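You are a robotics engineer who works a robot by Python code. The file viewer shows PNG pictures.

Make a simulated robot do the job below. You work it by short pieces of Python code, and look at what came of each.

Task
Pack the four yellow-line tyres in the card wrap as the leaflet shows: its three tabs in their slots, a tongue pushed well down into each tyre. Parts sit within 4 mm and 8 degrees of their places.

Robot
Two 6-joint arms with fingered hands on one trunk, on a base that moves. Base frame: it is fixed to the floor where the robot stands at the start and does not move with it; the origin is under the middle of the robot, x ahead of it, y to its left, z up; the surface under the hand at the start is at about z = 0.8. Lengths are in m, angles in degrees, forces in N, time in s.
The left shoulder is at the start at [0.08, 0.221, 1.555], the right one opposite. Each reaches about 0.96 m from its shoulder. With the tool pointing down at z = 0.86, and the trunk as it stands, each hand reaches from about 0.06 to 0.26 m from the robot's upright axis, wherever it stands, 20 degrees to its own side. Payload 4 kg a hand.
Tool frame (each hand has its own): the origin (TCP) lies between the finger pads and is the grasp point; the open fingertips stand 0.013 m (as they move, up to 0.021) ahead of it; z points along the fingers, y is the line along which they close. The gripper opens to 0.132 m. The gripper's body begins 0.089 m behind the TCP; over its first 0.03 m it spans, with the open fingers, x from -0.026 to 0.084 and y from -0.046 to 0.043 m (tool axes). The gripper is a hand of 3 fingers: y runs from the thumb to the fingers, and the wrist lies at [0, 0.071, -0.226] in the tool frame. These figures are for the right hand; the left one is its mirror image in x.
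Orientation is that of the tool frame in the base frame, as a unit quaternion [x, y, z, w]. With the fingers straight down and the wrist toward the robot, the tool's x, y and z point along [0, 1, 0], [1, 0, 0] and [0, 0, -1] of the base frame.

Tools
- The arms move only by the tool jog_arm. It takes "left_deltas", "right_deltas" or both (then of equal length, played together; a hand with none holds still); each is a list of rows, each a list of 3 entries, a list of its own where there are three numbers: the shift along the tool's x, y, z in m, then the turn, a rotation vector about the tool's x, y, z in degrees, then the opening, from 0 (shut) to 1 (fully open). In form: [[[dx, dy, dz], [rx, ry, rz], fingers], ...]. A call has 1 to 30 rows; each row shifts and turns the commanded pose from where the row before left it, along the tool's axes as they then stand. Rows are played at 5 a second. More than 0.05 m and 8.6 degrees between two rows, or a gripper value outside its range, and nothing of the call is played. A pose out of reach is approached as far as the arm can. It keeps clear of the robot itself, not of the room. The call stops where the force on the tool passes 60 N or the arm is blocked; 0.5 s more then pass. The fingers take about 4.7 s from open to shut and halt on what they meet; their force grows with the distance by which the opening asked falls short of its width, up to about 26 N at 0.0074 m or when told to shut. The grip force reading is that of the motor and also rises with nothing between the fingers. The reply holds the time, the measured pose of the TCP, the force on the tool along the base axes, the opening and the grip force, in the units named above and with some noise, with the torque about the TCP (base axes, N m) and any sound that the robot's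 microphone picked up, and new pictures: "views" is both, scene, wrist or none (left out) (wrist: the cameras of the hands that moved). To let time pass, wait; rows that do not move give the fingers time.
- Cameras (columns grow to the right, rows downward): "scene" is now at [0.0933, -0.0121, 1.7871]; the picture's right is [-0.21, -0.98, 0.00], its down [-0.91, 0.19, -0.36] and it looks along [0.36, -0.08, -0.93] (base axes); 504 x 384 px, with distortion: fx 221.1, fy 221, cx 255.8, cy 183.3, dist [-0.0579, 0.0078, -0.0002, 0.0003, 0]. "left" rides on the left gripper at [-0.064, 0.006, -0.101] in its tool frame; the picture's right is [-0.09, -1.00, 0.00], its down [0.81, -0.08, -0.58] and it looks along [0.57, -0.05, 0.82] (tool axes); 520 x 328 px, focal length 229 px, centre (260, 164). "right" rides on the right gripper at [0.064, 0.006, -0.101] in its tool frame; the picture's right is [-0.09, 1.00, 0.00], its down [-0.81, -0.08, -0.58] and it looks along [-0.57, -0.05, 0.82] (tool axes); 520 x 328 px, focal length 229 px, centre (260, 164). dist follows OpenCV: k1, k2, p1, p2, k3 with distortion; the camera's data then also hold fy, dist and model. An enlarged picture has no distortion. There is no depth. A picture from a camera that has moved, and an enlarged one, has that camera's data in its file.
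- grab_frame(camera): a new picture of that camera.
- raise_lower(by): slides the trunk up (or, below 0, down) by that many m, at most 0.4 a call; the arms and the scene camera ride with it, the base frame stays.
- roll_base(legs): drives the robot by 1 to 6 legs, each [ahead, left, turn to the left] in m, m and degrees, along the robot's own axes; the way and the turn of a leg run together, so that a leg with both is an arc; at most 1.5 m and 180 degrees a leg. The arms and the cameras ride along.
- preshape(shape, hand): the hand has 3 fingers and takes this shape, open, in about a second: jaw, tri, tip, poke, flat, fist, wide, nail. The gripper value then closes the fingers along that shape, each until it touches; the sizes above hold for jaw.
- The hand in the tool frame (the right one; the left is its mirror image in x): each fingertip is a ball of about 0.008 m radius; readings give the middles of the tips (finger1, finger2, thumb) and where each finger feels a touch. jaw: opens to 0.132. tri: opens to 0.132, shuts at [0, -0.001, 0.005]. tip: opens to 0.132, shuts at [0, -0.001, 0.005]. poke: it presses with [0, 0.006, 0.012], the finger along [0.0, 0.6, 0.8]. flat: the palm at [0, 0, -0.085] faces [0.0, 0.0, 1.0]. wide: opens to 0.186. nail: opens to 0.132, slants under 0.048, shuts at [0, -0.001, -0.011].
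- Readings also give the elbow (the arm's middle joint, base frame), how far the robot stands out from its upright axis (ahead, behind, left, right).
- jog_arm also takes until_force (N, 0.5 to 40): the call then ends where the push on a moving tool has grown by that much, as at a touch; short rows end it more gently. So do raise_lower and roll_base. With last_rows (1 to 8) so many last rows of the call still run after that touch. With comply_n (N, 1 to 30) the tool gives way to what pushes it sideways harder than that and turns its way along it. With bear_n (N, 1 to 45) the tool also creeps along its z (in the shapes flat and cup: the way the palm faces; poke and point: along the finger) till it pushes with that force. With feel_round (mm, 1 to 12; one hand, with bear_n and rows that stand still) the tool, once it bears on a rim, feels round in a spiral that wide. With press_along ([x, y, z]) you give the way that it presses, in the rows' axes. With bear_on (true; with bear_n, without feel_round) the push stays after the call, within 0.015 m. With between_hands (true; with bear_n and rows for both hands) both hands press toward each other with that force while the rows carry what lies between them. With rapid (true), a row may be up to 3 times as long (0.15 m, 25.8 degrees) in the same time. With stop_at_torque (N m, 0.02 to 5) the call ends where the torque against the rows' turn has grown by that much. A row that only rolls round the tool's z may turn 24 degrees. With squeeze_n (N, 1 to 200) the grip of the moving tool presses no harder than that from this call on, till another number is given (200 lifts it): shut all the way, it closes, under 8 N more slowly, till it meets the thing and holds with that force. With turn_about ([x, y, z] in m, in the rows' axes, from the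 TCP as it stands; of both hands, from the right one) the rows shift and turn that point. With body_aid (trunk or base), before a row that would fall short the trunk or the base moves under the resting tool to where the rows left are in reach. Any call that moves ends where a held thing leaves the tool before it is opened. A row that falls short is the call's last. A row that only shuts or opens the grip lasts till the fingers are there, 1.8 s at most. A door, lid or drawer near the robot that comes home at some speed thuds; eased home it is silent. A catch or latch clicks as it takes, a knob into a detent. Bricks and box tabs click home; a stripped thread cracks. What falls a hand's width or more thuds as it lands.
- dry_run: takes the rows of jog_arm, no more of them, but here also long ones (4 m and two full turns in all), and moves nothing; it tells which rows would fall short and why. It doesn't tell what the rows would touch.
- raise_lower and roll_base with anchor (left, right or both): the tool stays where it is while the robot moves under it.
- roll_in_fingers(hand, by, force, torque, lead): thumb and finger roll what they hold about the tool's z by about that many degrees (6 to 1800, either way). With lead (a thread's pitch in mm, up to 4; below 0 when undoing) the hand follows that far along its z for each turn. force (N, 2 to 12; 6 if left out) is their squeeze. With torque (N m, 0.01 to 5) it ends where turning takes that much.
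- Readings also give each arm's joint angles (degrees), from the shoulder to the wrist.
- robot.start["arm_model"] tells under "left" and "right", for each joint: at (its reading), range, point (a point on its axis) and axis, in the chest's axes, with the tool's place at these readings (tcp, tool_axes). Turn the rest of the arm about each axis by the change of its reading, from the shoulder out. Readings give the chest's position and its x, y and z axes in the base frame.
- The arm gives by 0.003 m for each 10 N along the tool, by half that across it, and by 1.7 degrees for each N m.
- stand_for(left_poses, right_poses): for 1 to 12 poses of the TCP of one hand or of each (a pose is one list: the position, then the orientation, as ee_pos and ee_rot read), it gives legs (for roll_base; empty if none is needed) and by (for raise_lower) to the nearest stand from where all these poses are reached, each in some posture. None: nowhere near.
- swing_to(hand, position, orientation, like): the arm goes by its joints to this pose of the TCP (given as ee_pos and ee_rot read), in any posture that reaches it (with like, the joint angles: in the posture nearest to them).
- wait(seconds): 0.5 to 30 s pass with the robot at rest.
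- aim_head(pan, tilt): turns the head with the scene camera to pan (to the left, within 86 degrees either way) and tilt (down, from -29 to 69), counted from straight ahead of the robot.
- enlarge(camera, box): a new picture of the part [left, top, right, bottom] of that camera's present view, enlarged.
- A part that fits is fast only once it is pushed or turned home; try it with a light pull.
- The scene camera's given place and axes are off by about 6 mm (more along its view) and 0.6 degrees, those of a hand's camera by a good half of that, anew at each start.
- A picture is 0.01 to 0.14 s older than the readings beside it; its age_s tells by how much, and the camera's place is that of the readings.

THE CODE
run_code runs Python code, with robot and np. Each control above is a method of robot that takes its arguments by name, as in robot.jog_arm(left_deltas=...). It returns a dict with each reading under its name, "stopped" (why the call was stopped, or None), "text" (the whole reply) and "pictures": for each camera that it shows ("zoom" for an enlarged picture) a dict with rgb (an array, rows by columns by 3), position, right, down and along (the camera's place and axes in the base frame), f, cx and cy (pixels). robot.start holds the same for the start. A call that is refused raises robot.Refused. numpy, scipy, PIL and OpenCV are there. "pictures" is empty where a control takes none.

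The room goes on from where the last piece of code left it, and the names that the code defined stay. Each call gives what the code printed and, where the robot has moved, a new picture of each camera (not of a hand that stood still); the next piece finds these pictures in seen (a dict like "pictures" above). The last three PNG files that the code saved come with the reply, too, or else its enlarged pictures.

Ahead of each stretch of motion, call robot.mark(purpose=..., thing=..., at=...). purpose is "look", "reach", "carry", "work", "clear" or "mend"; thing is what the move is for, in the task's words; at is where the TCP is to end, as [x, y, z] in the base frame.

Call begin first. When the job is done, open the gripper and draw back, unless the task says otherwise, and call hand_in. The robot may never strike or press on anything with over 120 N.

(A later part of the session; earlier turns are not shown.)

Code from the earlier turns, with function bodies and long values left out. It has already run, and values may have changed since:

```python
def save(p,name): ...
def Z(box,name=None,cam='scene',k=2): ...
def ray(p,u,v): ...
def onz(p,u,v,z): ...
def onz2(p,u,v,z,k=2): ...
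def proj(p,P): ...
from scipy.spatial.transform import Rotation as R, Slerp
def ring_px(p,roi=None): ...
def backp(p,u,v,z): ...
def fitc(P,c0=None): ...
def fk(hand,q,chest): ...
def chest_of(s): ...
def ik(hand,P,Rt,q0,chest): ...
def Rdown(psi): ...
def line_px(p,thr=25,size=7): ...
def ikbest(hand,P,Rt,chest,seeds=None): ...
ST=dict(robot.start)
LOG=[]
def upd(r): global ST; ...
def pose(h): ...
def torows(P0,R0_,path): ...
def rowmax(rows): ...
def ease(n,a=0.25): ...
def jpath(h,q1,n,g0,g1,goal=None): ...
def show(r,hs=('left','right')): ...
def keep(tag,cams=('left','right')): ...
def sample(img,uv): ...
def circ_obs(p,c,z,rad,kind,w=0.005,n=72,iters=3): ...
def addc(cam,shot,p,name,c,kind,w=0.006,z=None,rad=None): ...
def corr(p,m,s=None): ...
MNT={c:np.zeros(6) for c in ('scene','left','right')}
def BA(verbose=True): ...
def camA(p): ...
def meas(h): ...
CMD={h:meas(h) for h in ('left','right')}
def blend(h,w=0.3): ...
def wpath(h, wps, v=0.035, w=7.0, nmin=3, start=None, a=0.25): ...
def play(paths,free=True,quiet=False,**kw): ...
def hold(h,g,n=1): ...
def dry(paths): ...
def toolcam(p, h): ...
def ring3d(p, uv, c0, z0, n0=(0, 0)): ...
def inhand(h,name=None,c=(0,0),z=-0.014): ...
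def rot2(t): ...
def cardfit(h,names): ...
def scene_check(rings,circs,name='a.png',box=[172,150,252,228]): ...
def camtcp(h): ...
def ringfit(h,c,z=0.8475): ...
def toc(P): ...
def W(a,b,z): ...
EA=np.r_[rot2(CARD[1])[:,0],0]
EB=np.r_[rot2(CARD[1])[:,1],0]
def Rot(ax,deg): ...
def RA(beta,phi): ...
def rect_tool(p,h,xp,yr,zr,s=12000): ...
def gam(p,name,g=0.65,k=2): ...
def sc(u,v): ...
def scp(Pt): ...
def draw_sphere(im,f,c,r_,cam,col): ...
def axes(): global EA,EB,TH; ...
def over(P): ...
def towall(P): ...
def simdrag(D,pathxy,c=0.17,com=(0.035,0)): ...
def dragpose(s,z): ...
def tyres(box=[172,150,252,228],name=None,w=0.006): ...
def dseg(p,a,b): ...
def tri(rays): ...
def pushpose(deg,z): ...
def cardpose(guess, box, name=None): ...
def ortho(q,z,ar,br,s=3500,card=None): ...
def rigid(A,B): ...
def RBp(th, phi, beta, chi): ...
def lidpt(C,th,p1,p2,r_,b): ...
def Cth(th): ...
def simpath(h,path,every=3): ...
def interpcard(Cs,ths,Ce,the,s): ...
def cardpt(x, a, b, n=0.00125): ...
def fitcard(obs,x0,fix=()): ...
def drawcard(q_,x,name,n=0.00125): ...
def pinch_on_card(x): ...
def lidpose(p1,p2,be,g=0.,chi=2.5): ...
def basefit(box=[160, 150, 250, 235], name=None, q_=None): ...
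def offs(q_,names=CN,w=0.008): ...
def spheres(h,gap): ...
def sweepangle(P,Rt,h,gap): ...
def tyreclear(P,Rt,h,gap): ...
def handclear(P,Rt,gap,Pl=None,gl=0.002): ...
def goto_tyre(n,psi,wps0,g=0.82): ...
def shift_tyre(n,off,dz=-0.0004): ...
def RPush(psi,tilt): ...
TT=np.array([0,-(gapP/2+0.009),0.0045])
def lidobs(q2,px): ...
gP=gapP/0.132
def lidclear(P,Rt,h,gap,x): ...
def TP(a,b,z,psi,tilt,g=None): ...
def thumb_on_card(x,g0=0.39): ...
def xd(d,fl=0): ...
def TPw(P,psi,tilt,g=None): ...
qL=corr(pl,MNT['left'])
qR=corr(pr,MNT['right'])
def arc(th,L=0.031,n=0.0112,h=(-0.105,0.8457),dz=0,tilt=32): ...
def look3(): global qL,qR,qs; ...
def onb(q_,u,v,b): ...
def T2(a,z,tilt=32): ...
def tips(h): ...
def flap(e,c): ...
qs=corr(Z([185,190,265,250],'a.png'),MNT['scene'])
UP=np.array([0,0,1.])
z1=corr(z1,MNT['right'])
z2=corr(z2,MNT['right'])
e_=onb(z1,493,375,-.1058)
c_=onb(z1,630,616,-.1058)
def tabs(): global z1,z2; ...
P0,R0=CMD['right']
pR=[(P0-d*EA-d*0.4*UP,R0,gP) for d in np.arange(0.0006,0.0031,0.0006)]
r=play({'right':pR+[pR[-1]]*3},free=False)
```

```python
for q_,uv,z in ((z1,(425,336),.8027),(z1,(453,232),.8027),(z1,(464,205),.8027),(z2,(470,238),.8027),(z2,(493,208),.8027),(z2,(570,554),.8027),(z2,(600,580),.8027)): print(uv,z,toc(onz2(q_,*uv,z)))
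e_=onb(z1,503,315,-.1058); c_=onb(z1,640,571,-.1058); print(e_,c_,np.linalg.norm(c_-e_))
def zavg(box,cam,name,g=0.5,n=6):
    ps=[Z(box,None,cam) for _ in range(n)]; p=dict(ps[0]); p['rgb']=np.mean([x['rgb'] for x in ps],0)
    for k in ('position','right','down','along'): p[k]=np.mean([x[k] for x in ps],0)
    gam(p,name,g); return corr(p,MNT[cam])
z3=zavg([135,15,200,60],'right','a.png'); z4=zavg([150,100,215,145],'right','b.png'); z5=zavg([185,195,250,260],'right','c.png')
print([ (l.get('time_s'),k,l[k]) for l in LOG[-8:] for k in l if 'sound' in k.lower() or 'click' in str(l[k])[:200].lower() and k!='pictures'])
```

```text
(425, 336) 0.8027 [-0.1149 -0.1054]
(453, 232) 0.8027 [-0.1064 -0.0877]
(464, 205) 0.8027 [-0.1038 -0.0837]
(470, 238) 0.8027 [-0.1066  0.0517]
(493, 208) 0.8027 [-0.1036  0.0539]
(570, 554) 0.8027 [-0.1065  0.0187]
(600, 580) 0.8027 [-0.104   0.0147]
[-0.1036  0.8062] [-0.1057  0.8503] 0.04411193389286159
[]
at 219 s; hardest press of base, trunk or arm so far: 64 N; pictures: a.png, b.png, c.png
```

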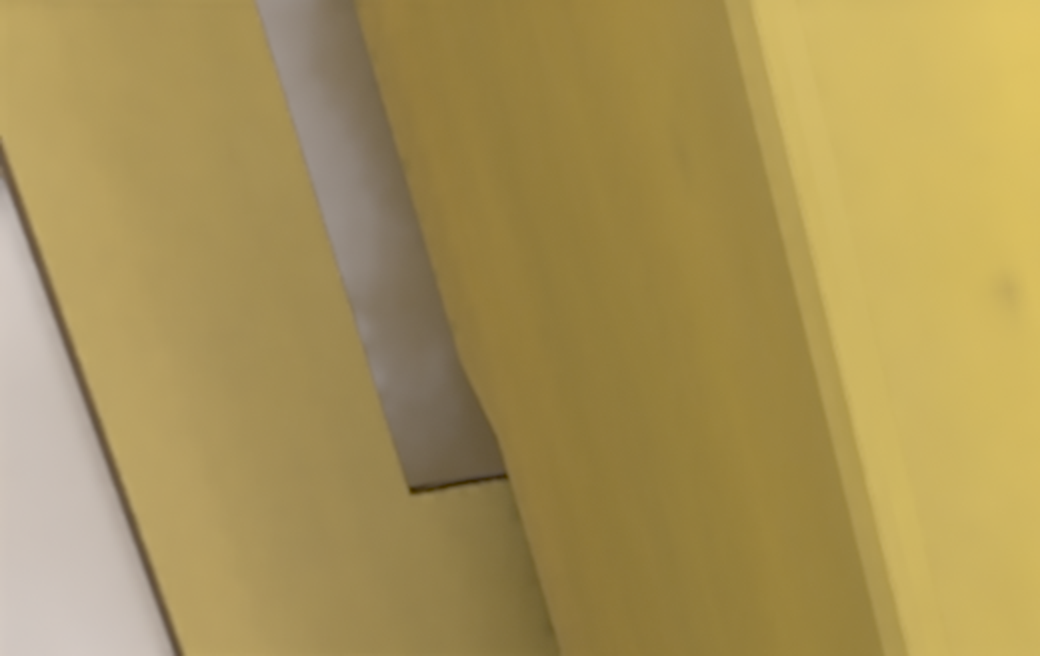

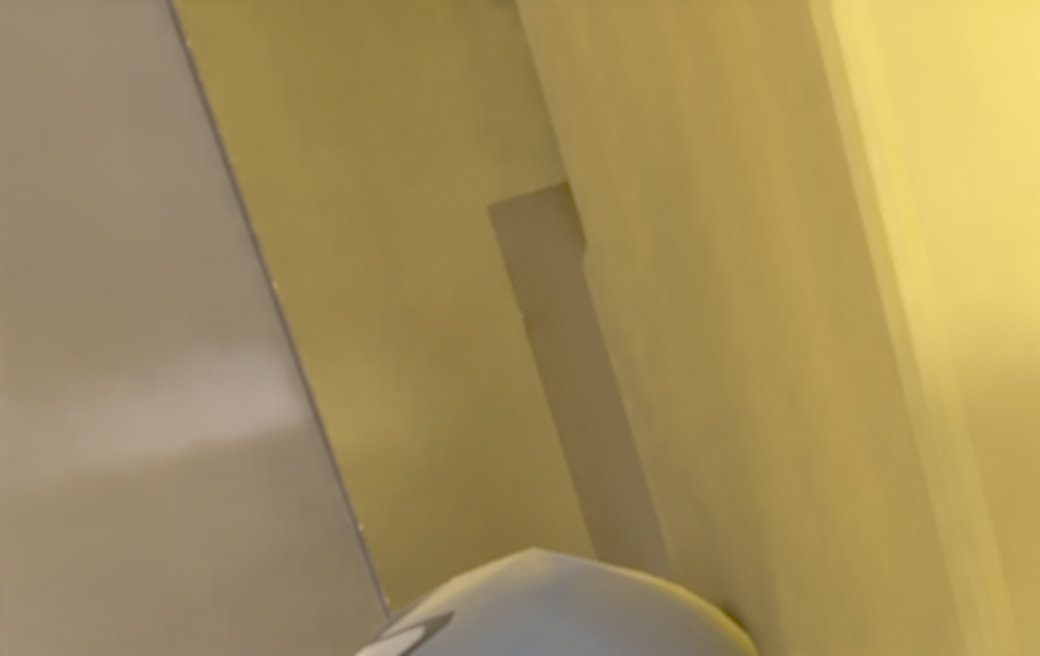

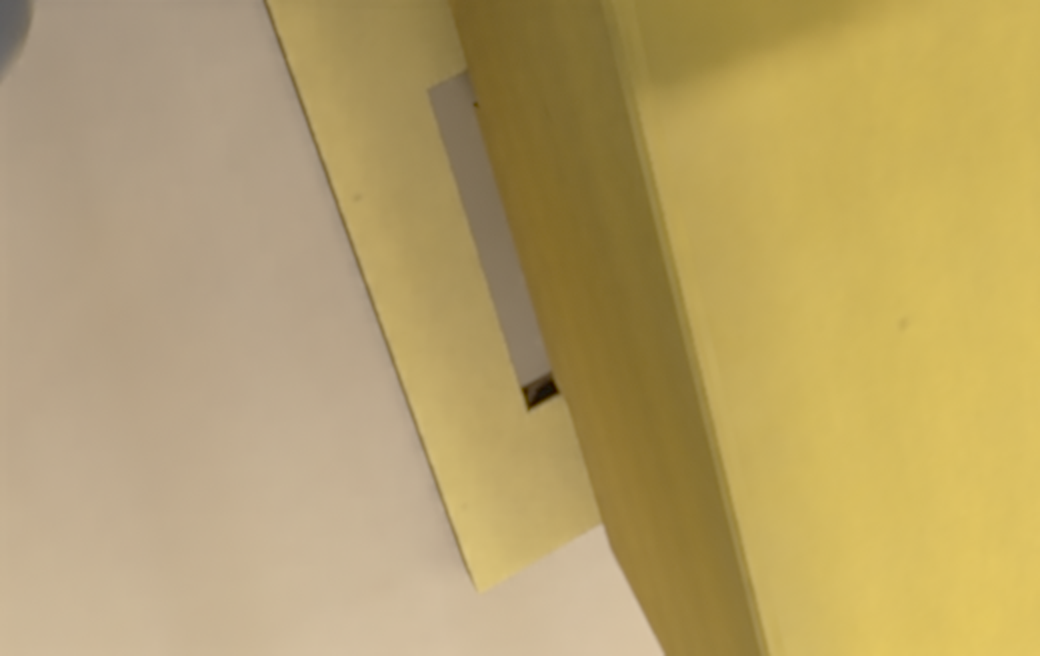

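```python
P0,R0=CMD['right']; piv=P0+R0@np.array([0,0.038,0.0135])
def rock(d,dz): 
    Rn=R0@Rot([1,0,0],d); return (piv+dz*UP-Rn@np.array([0,0.038,0.0135]),Rn,gP)
pR=[rock(0.2,0.001),rock(0.6,0.0018),rock(1.1,0.0018),rock(1.6,0.0017),rock(2.1,0.0015),rock(2.6,0.0012),rock(3.0,0.0008)]
for p_ in (pR[0],pR[-1]): t_=p_[0]+p_[1]@TT; print(toc(t_),t_[2])
robot.mark(purpose='work',thing='three tabs into their slots',at=[float(v) for v in pR[-1][0]])
r=play({'right':pR+[pR[-1]]*2},free=False)
tips('right')
z3=zavg([110,0,230,135],'right','a.png'); z5=zavg([170,185,290,300],'right','c.png')
```

```text
[-0.1171 -0.0002] 0.815103624471197
[-0.1186 -0.0002] 0.8183737934081128
t 221.4 stopped None
right [0.3297 0.0892 0.845 ] y [0.8358 0.2252 0.5007] z [ 0.4823  0.1344 -0.8656] F [-0.1, 0.0, 8.1] gap 0.0599 grip 0.0 q [-56.1, -1.9, 0.0, 81.9, 6.6, -87.3, 39.9]
left_mean force [1.35, 0.14, -0.1]
left_touch [None, [0.019, 0.0733, -0.0007], [0.0078, -0.0742, 0.0005]]
right_mean force [-0.08, 0.1, 7.2]
right_touch [[0.0107, 0.0382, 0.0143], [-0.013, 0.0375, 0.0146], None]
right joints allow a turn about the tool's z of [110.0, -220.0]
hardest press of base, trunk or arm so far 64 N
stops so far 1
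right [-0.0489  0.0127] 0.8591
right [-0.0491 -0.0114] 0.8592
right [-0.1155  0.0014] 0.8215
at 221 s; hardest press of base, trunk or arm so far: 64 N; pictures: scene, a.png, c.png
```

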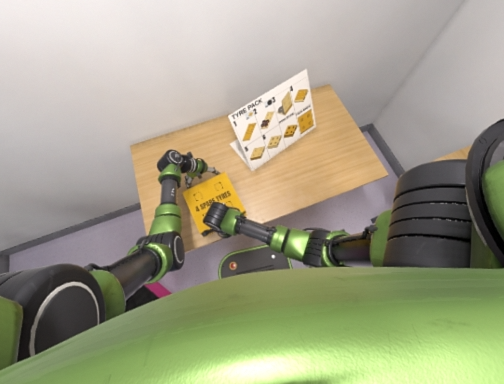

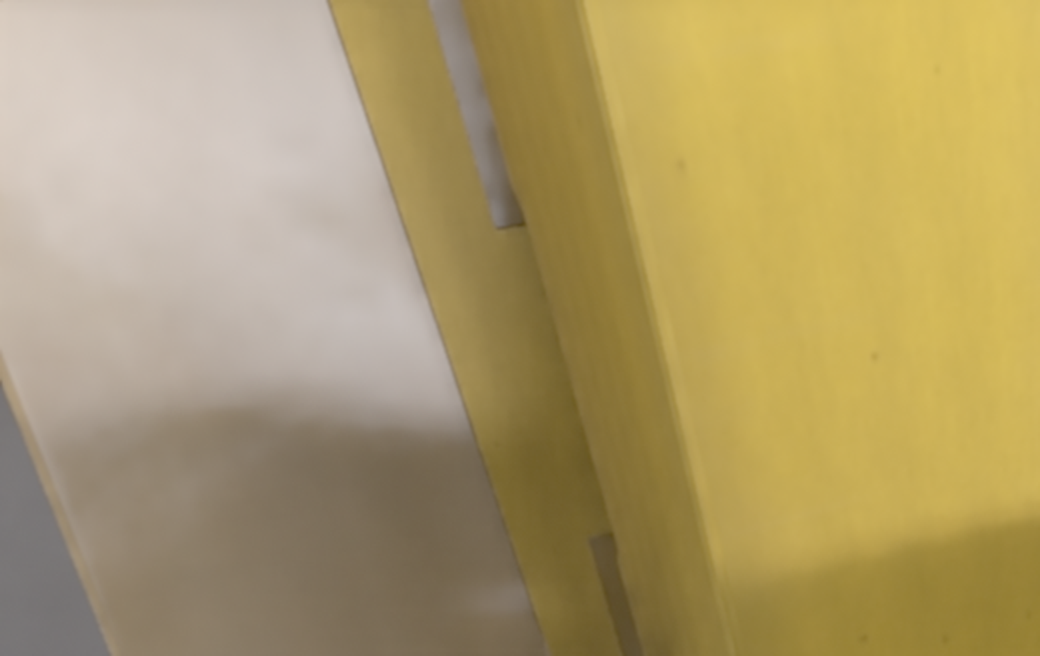

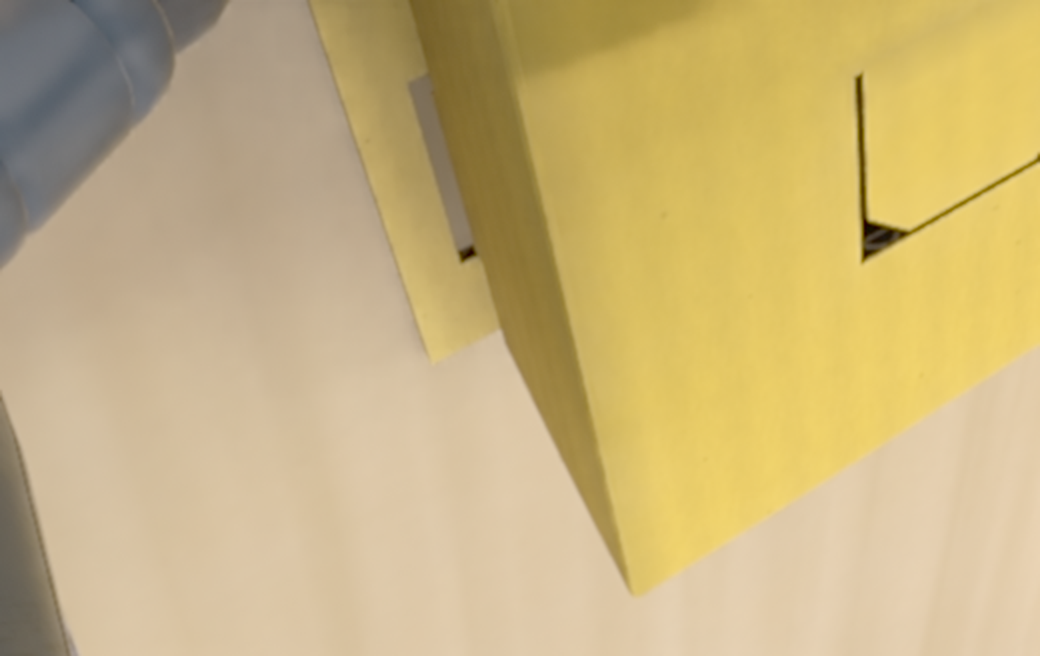

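```python
for q_,uv,z in ((z5,(461,263),.8027),(z5,(471,238),.8027),(z3,(496,230),.8027),(z3,(515,197),.8027),(z3,(589,540),.8027),(z3,(616,564),.8027)): print(uv,z,toc(onz2(q_,*uv,z)))
P0,R0=CMD['right']
pR=[(P0+d*UP+0.4*d*EA,R0,gP) for d in (0.0006,0.0012,0.0016,0.002)]
robot.mark(purpose='work',thing='three tabs into their slots',at=[float(v) for v in pR[-1][0]])
r=play({'right':pR+[pR[-1]]*3},free=False)
tips('right')
z3=zavg([110,0,230,135],'right','a.png'); z5=zavg([170,185,290,300],'right','c.png')
```

```text
(461, 263) 0.8027 [-0.107  -0.0883]
(471, 238) 0.8027 [-0.1046 -0.0843]
(496, 230) 0.8027 [-0.1076  0.0517]
(515, 197) 0.8027 [-0.1049  0.0543]
(589, 540) 0.8027 [-0.1074  0.0184]
(616, 564) 0.8027 [-0.1051  0.0147]
t 223.5 stopped None
right [0.3307 0.0878 0.8439] y [0.8409 0.2294 0.4902] z [ 0.4724  0.131  -0.8716] F [-0.8, 0.3, -0.8] gap 0.0602 grip 0.0 q [-55.8, -1.7, 0.0, 81.8, 6.9, -88.1, 39.6]
left_mean force [0.79, -0.04, 0.03]
left_touch [None, None, [0.0096, -0.074, 0.0]]
right_mean force [-0.72, -0.13, 0.06]
right_touch [None, None, [-0.0004, -0.0328, 0.009]]
right joints allow a turn about the tool's z of [110.0, -220.0]
heard click, click, click
hardest press of base, trunk or arm so far 64 N
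stops so far 1
right [-0.0485  0.0117] 0.8576
right [-0.0486 -0.0129] 0.8583
right [-0.1159 -0.0006] 0.8206
at 224 s; hardest press of base, trunk or arm so far: 64 N; pictures: scene, a.png, c.png
```

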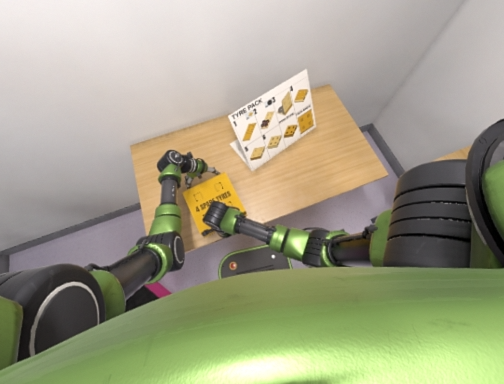

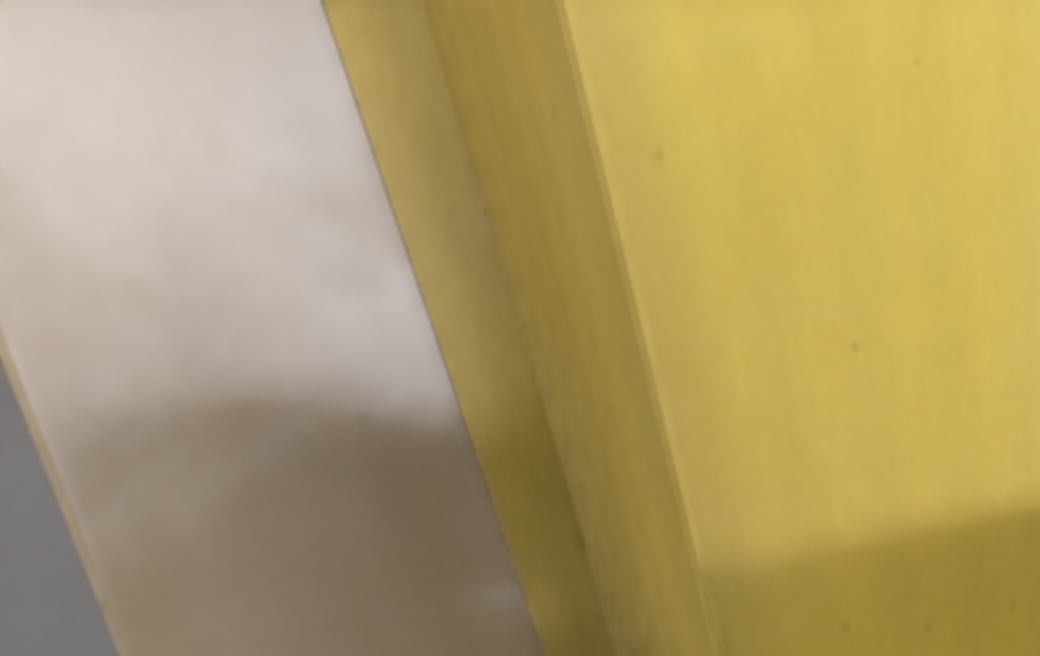

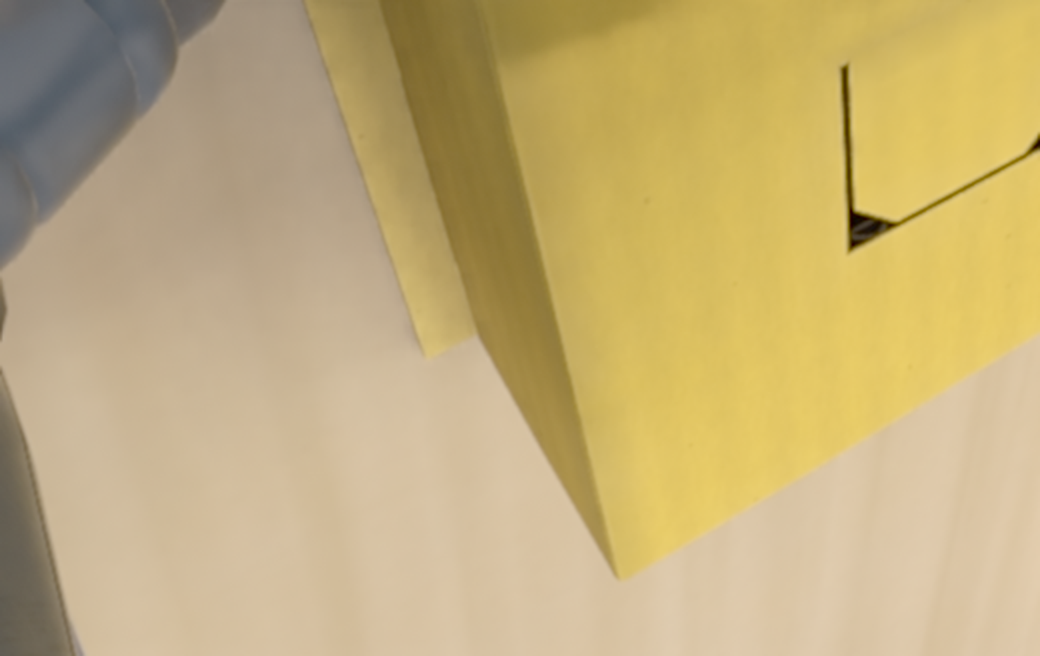

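```python
look3()
def intool(h,q_,u,v,x):
    P,Rt=meas(h); d=q_['along']+q_['right']*((u/2-.25)-q_['cx'])/q_['f']+q_['down']*((v/2-.25)-q_['cy'])/q_['f']
    o=Rt.T@(q_['position']-P); d=Rt.T@d; return o+d*(x-o[0])/d[0]
for uv,x in (((800,337),0),((818,368),-0.008),((893,465),-0.011)): print('L',intool('left',qL,*uv,x))
for uv,x in (((370,310),0),((325,350),0.008),((170,433),0.011)): print('R',intool('right',qR,*uv,x))
```

```text
L [ 0.     -0.0749  0.003 ]
L [-0.008  -0.0631 -0.0205]
L [-0.011  -0.0588 -0.0483]
R [ 0.     -0.04    0.0039]
R [ 0.008  -0.0398 -0.0244]
R [ 0.011  -0.0566 -0.0492]
at 224 s; hardest press of base, trunk or arm so far: 64 N; pictures: a.png, b.png, c.png
```

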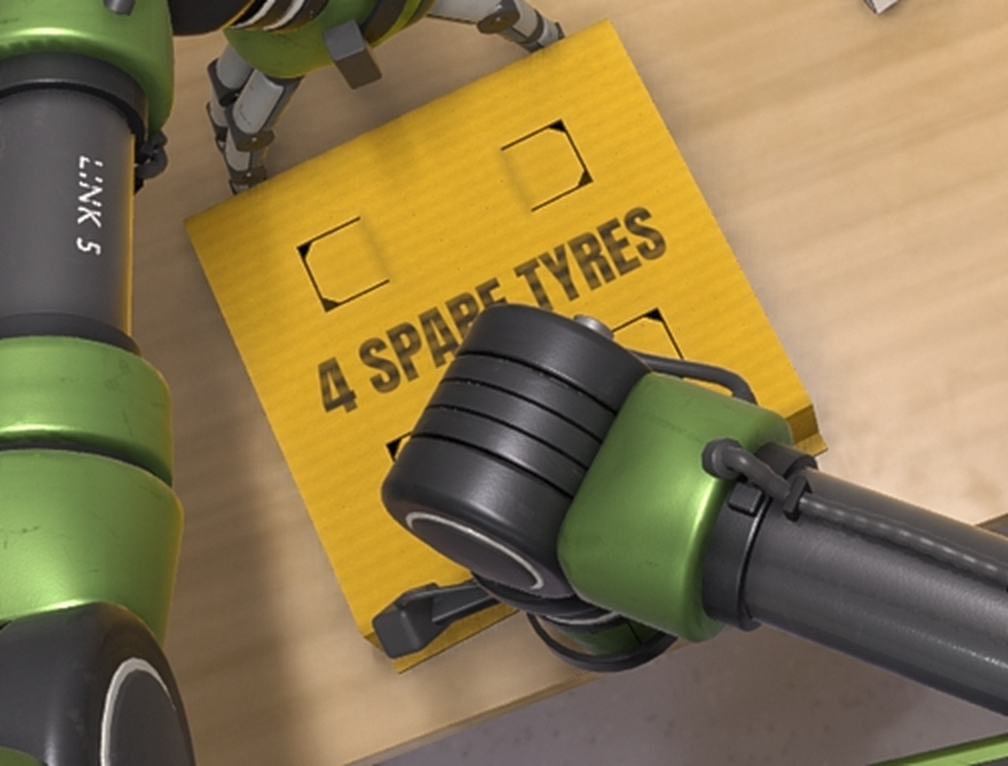

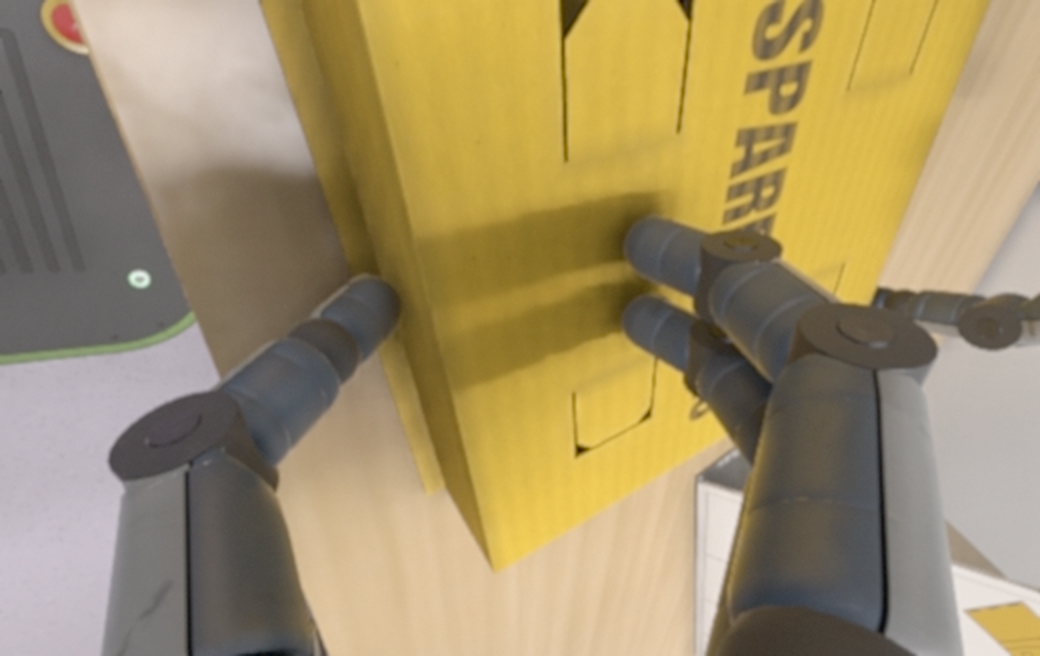

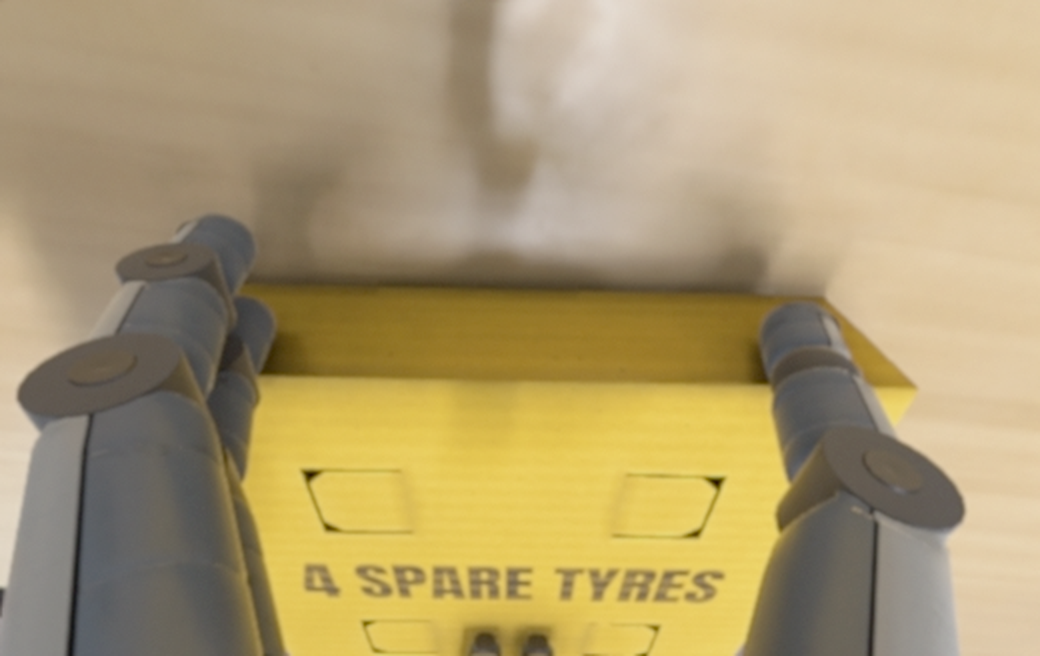

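```python
print(onb(z5,478,335,-.1058),onb(z5,621,581,-.1058))
obs=lidobs(qs,[None,None,(185,220),(608,19),(297,246),(325,311),(561,120),(593,183),(387,443),None,(659,309),None])
obs+=[(qs,(400,672),(-0.1155,0.1058,0.00125)),(qs,(827,448),(-0.1155,-0.1058,0.00125))]
X=fitcard(obs,[0.4107,0.1101,15.3,0,90,180,270],fix=(3,5,6))
for n_,q_,uvs in (('s',qs,((297,246),(325,311),(561,120),(593,183),(360,217),(389,281),(502,149),(532,211),(387,443),(659,309))),('L',qL,((302,471),(726,478),(402,470),(626,475),(412,532),(614,536))),('R',qR,((566,162),(680,133),(577,457),(574,393)))):
    for uv in uvs: print(n_,uv,toc(onz2(q_,*uv,0.8485)))
TW=np.array([0,-0.075,0.004])
def TG(h,a,b,z,tilt=20,g=1.0):
    Rt=RPush(15.3+(90 if h=='left' else -90),tilt); return W(a,b,z)-Rt@TW,Rt,g
PR0,RR0=CMD['right']; PL0,RL0=CMD['left']
gR=TG('right',0.05,-0.053,0.872); gL=TG('left',0.05,0.053,0.872)
sR=Slerp([0,1],R.from_matrix([RR0,gR[1]])); sL=Slerp([0,1],R.from_matrix([RL0,gL[1]]))
pR=wpath('right',[(PR0+0.02*UP-0.004*EA,RR0,gP),(PR0+0.052*UP-0.002*EA-0.012*EB,sR(0.12).as_matrix(),0.55),(W(-0.01,-0.085,0.917),sR(0.65).as_matrix(),0.9),gR],v=0.022,w=6.5)
pL=wpath('left',[(PL0+0.012*UP+0.005*EA,RL0,1.0),(PL0+0.045*UP+0.002*EA+0.025*EB,sL(0.25).as_matrix(),1.0),(W(0.075,0.10,0.908),sL(0.75).as_matrix(),1.0),gL],v=0.013,w=3)
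print(len(pR),len(pL)); simpath('right',pR,5); simpath('left',pL,5)
for i in range(0,max(len(pL),len(pR)),2):
    a_=pR[min(i,len(pR)-1)]; b_=pL[min(i,len(pL)-1)]
    print(i,handclear(a_[0],a_[1],a_[2]*.132,(b_[0],b_[1]),b_[2]*0.132)[0],lidclear(b_[0],b_[1],'left',b_[2]*0.132,X)[0],lidclear(a_[0],a_[1],'right',a_[2]*.132,X)[0])
for h,s in (('left',1),('right',-1)):
    simpath(h,(pL if h=='left' else pR)+[TG(h,0.05,s*0.045,0.826),TG(h,0.0,s*0.05,0.87),TG(h,-0.052,s*0.053,0.87),TG(h,-0.052,s*0.045,0.826)],100)
```

```text
[-0.1082  0.804 ] [-0.1061  0.8493]
fit [  0.4099   0.1096  15.3645   0.      87.3346 180.     270.    ] max res mm 1.17
s (297, 246) [0.0674 0.0651]
s (325, 311) [0.0333 0.0656]
s (561, 120) [ 0.0669 -0.0649]
s (593, 183) [ 0.0321 -0.0649]
s (360, 217) [0.0668 0.0348]
s (389, 281) [0.0327 0.035 ]
s (502, 149) [ 0.0667 -0.0352]
s (532, 211) [ 0.0328 -0.0349]
s (387, 443) [-0.0348  0.0646]
s (659, 309) [-0.0358 -0.0656]
L (302, 471) [0.0651 0.0658]
L (726, 478) [ 0.0658 -0.0657]
L (402, 470) [0.0665 0.0347]
L (626, 475) [ 0.0663 -0.0346]
L (412, 532) [0.0324 0.0355]
L (614, 536) [ 0.0324 -0.0355]
R (566, 162) [-0.0693  0.0345]
R (680, 133) [-0.035   0.0344]
R (577, 457) [-0.0685 -0.0664]
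R (574, 393) [-0.0689 -0.0358]
20 19
0 [0.327 0.087 0.845] [-56.  -2.  82.   7. -89.  40.] 0.0 dq 1 wrist [0.283 0.075 1.08 ] elbow [ 0.096 -0.198  1.173]
5 [0.334 0.069 0.9  ] [-53.  -3.  93.  11. -97.  55.] 0.0 dq 5 wrist [0.294 0.066 1.135] elbow [ 0.09  -0.208  1.172]
10 [0.401 0.034 0.916] [-42.   2.  90.  16. -95.  76.] 0.0 dq 4 wrist [0.375 0.043 1.153] elbow [ 0.119 -0.186  1.176]
15 [0.469 0.011 0.909] [-33.  11.  78.  19. -87.  96.] 0.0 dq 4 wrist [0.461 0.023 1.148] elbow [ 0.173 -0.161  1.189]
19 [0.491 0.006 0.901] [-30.  15.  72.  20. -82. 103.] 0.0 dq 0 wrist [0.49  0.016 1.14 ] elbow [ 0.196 -0.154  1.197]
0 [0.526 0.141 0.844] [  -1.   11.   66. -139.   72.  -89.] 0.0 dq 0 wrist [0.511 0.21  1.072] elbow [0.187 0.218 1.187]
5 [0.524 0.16  0.883] [  -1.    9.   76. -144.   78.  -82.] 0.0 dq 3 wrist [0.511 0.213 1.116] elbow [0.174 0.219 1.184]
10 [0.487 0.203 0.904] [   1.    3.   87. -152.   85.  -79.] 0.0 dq 2 wrist [0.48  0.228 1.141] elbow [0.138 0.222 1.176]
15 [0.438 0.236 0.905] [   2.   -4.   95. -159.   87.  -77.] 0.0 dq 1 wrist [0.437 0.232 1.143] elbow [0.094 0.221 1.172]
18 [0.427 0.241 0.901] [   2.   -5.   96. -161.   86.  -77.] 0.0 dq 0 wrist [0.428 0.23  1.14 ] elbow [0.085 0.221 1.172]
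0 (np.float64(0.117), 'fp', 'box') (np.float64(-0.0001), 'f') (np.float64(0.0026), 'f')
2 (np.float64(0.122), 'fp', 'box') (np.float64(0.004), 'f') (np.float64(0.0059), 't')
4 (np.float64(0.113), 'fp', 'box') (np.float64(0.014), 't') (np.float64(0.0204), 't')
6 (np.float64(0.106), 'fp', 'box') (np.float64(0.0235), 't') (np.float64(0.0239), 't')
8 (np.float64(0.089), 'cam', 'box') (np.float64(0.0262), 't') (np.float64(0.0265), 't')
10 (np.float64(0.047), 'cam', 'box') (np.float64(0.0284), 't') (np.float64(0.0292), 't')
12 (np.float64(0.039), 'cam', 'body') (np.float64(0.0284), 't') (np.float64(0.0292), 't')
14 (np.float64(0.062), 'tp', 'tp') (np.float64(0.0237), 't') (np.float64(0.0255), 't')
16 (np.float64(0.049), 'tp', 'tp') (np.float64(0.0171), 't') (np.float64(0.0192), 't')
18 (np.float64(0.052), 'tp', 'tp') (np.float64(0.0146), 't') (np.float64(0.0151), 't')
0 [0.526 0.141 0.844] [  -1.   11.   66. -139.   72.  -89.] 0.0 dq 0 wrist [0.511 0.21  1.072] elbow [0.187 0.218 1.187]
22 [0.33  0.206 0.855] [  -6.  -18.  100. -161.   75.  -73.] 0.0 dq 9 wrist [0.332 0.195 1.094] elbow [0.    0.228 1.18 ]
0 [0.327 0.087 0.845] [-56.  -2.  82.   7. -89.  40.] 0.0 dq 1 wrist [0.283 0.075 1.08 ] elbow [ 0.096 -0.198  1.173]
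23 [ 0.391 -0.014  0.855] [-35.   1.  82.  19. -77. 106.] 0.0 dq 9 wrist [ 0.389 -0.003  1.094] elbow [ 0.116 -0.196  1.174]
at 224 s; hardest press of base, trunk or arm so far: 64 N; pictures: none, as the robot has not moved
```

```python
P0,R0=CMD['right']
pR=[(P0-d*UP,R0,gP) for d in (0.0015,0.0035,0.005,0.006,0.006)]
robot.mark(purpose='work',thing='three tabs into their slots',at=[float(v) for v in pR[-1][0]])
r=play({'right':pR},free=False); tips('right')
z5=zavg([170,185,290,300],'right','d.png')
def TG(h,a,b,z,tilt=18,g=1.0):
    Rt=RPush(15.3+(90 if h=='left' else -90),tilt); return W(a,b,z)-Rt@TW,Rt,g
gR=TG('right',0.0495,-0.053,0.868); gL=TG('left',0.0495,0.053,0.868)
sR=Slerp([0,1],R.from_matrix([RR0,gR[1]])); sL=Slerp([0,1],R.from_matrix([RL0,gL[1]]))
pR=wpath('right',[(PR0+0.02*UP-0.005*EA,RR0,gP),(PR0+0.052*UP-0.002*EA-0.012*EB,sR(0.12).as_matrix(),0.55),(W(-0.01,-0.088,0.915),sR(0.65).as_matrix(),0.9),gR],v=0.022,w=6.5)
pL=wpath('left',[(PL0+0.012*UP+0.005*EA,RL0,1.0),(PL0+0.045*UP+0.002*EA+0.025*EB,sL(0.25).as_matrix(),1.0),(W(0.075,0.103,0.905),sL(0.75).as_matrix(),1.0),gL],v=0.013,w=3)
if r['stopped'] is None:
    robot.mark(purpose='reach',thing='two far tongues',at=[float(v) for v in pR[-1][0]])
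    r=play({'right':pR,'left':pL})
    look3(); tips('left'); tips('right')
```

```text
t 225.2 stopped None
right [0.3287 0.0886 0.8403] y [0.837  0.2243 0.4991] z [ 0.4812  0.1324 -0.8666] F [-3.0, -3.7, 10.2] gap 0.0613 grip 0.0 q [-56.2, -1.7, 0.0, 81.2, 6.6, -87.1, 40.2]
left_touch [None, [0.0183, 0.0726, 0.0002], [0.0081, -0.0743, -0.0004]]
right_touch [[0.0112, 0.0399, 0.0145], [-0.012, 0.0393, 0.014], None]
right joints allow a turn about the tool's z of [110.0, -220.0]
hardest press of base, trunk or arm so far 64 N
stops so far 1
right [-0.0489  0.0122] 0.8551
right [-0.0495 -0.012 ] 0.8553
right [-0.1179 -0.0006] 0.8167
t 229.8 stopped None
right [0.4924 0.005  0.8949] y [ 0.2497 -0.9194  0.3039] z [ 0.0849 -0.2918 -0.9527] F [0.0, 0.8, 0.4] gap 0.1309 grip 0.0 q [-29.1, 14.3, 0.0, 71.8, 21.8, -80.9, 101.0]
left [0.4249 0.2412 0.8956] y [-0.2481  0.9195  0.305 ] z [-0.0808  0.2941 -0.9524] F [-1.1, -0.4, 0.3] gap 0.1321 grip 0.1 q [3.2, -5.5, 0.0, 95.5, -158.1, 85.5, -78.9]
left joints allow a turn about the tool's z of [50.0, -20.0]
right joints allow a turn about the tool's z of [60.0, -280.0]
hardest press of base, trunk or arm so far 64 N
stops so far 1
left [0.0598 0.1941] 0.913
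left [0.0367 0.195 ] 0.9115
left [0.0474 0.0517] 0.8684
right [ 0.0625 -0.1952] 0.913
right [ 0.0388 -0.1952] 0.9135
right [ 0.0518 -0.0541] 0.8687
at 230 s; hardest press of base, trunk or arm so far: 64 N; pictures: scene, right, left, a.png, b.png, c.png
```

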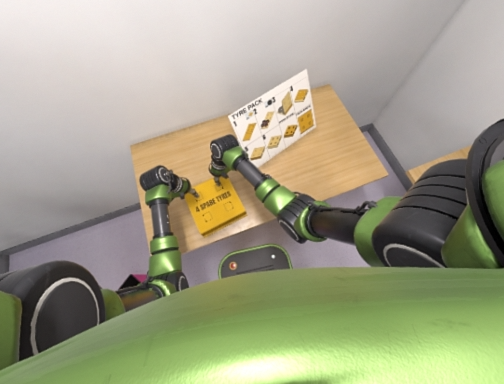

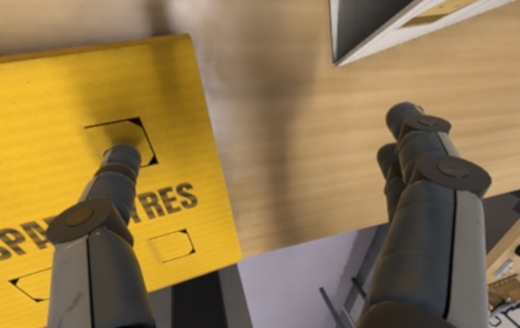

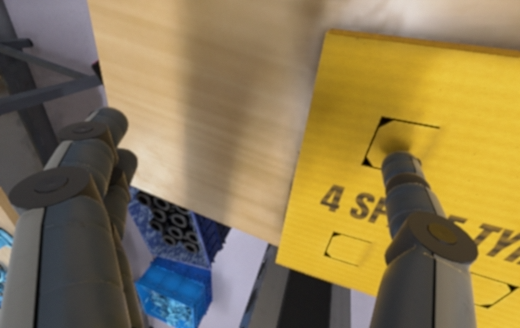

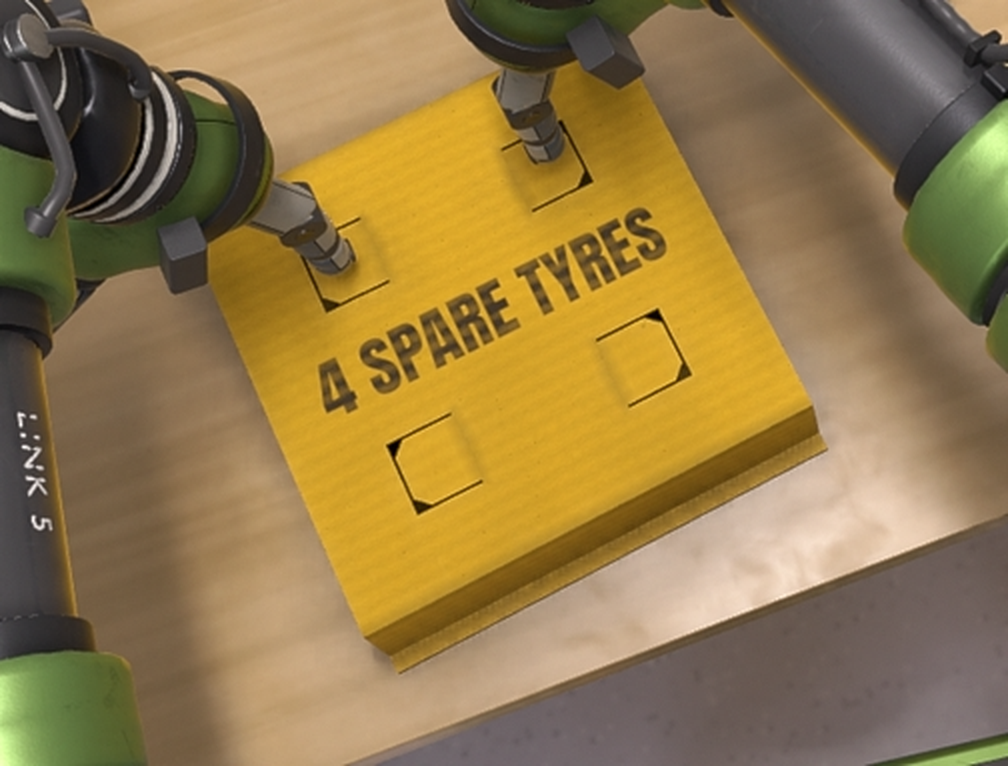

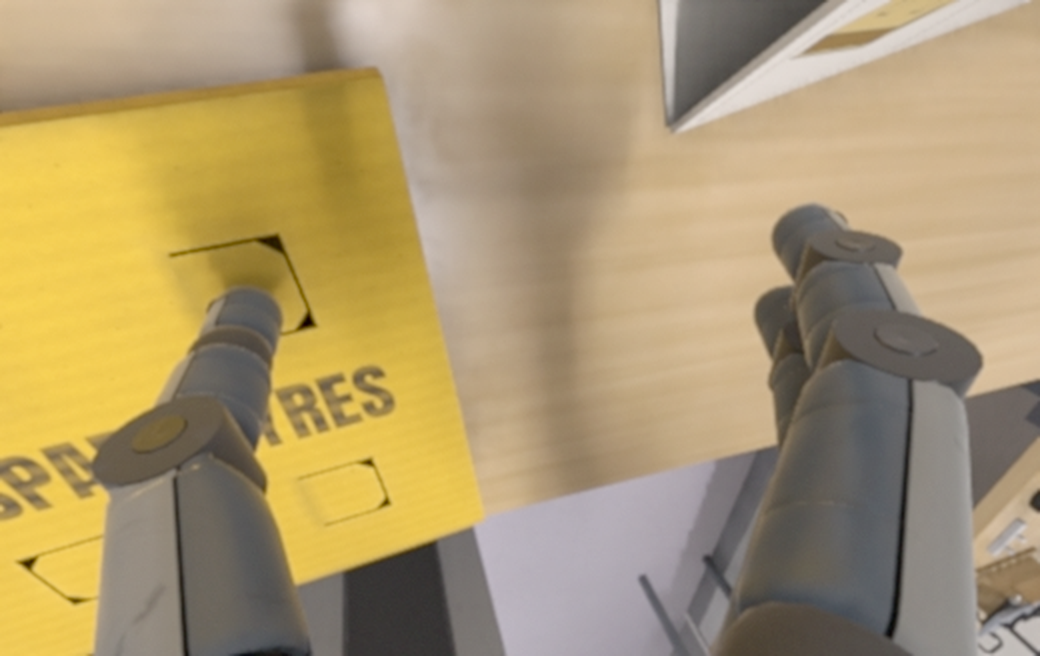

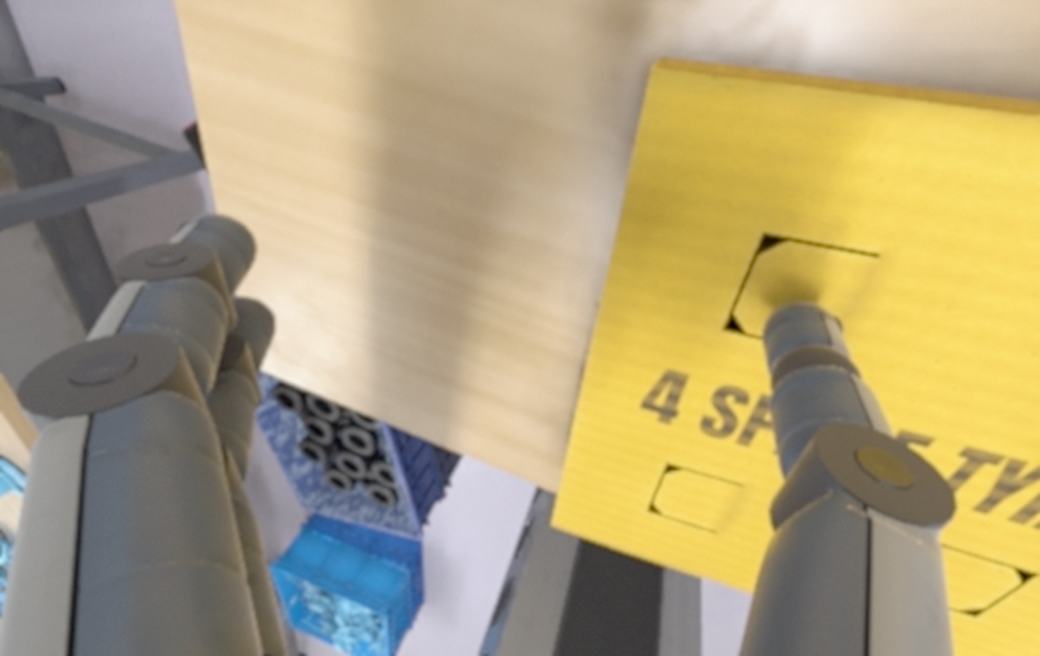

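```python
OFFT={}
for h,q_,uvs in (('left',qL,((764,233),(724,329),(880,255))),('right',qR,((279,234),(316,325),(169,255)))):
    w_=np.array([toc(onz2(q_,*uv,0.8485)) for uv in uvs]); 
    ms=[meas(h) for _ in range(4)]; t_=np.mean([P+Rt@np.array(ST[h+'_fingertips'][2]) for P,Rt in ms],0); tc_=CMD[h][0]+CMD[h][1]@TW
    OFFT[h]=t_-tc_; print(h,w_,'thumb',toc(t_),t_[2],'cmd',toc(tc_),tc_[2])
def TGo(h,a,b,z):
    P,Rt,g=TG(h,a,b*(1 if h=='left' else -1),z); return P-OFFT[h],Rt,g
def pushp(h,a): return [TGo(h,a,0.053,0.857),TGo(h,a,0.0528,0.846),TGo(h,a,0.0495,0.834),TGo(h,a,0.0438,0.826)]
pp={h:wpath(h,pushp(h,0.0495),v=0.007) for h in ('left','right')}
robot.mark(purpose='work',thing='two far tongues',at=[float(v) for v in pp['right'][-1][0]])
r=play({h:p+[p[-1]]*2 for h,p in pp.items()},free=False,until_force=12)
look3(); tips('left'); tips('right')
```

```text
left [[0.0661 0.0657]
 [0.0325 0.0656]
 [0.0661 0.036 ]] thumb [0.0474 0.0517] 0.8684131053983334 cmd [0.049  0.0527] 0.8682260858408309
right [[ 0.0672 -0.0664]
 [ 0.034  -0.0661]
 [ 0.0672 -0.0363]] thumb [ 0.0518 -0.0541] 0.8687266528751463 cmd [ 0.0501 -0.0531] 0.8681822242545992
t 232.9 stopped None
left [0.4287 0.2357 0.8529] y [-0.248   0.9175  0.3109] z [-0.0817  0.3    -0.9505] F [-1.3, 2.8, 0.9] gap 0.1311 grip 0.1 q [2.0, -3.9, 0.0, 86.8, -158.3, 78.4, -80.4]
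right [0.4882 0.0119 0.8534] y [ 0.2493 -0.9176  0.3095] z [ 0.0856 -0.2974 -0.9509] F [1.2, -3.8, 1.8] gap 0.1311 grip 0.0 q [-30.4, 16.4, 0.0, 61.6, 22.0, -73.1, 99.4]
left_mean force [-0.56, 2.08, 0.61]
left_touch [None, None, [-0.0002, -0.0785, -0.0174]]
right_mean force [1.52, -2.84, 0.98]
right_touch [None, None, [0.0006, -0.0778, -0.0179]]
left joints allow a turn about the tool's z of [50.0, -20.0]
right joints allow a turn about the tool's z of [60.0, -70.0]
hardest press of base, trunk or arm so far 64 N
stops so far 1
left [0.0623 0.1871] 0.8715
left [0.0392 0.1881] 0.87
left [0.0504 0.0468] 0.8268
right [ 0.0602 -0.1867] 0.8715
right [ 0.0365 -0.1867] 0.8721
right [ 0.0496 -0.0459] 0.8264
at 233 s; hardest press of base, trunk or arm so far: 64 N; pictures: scene, right, left, a.png, b.png, c.png
```

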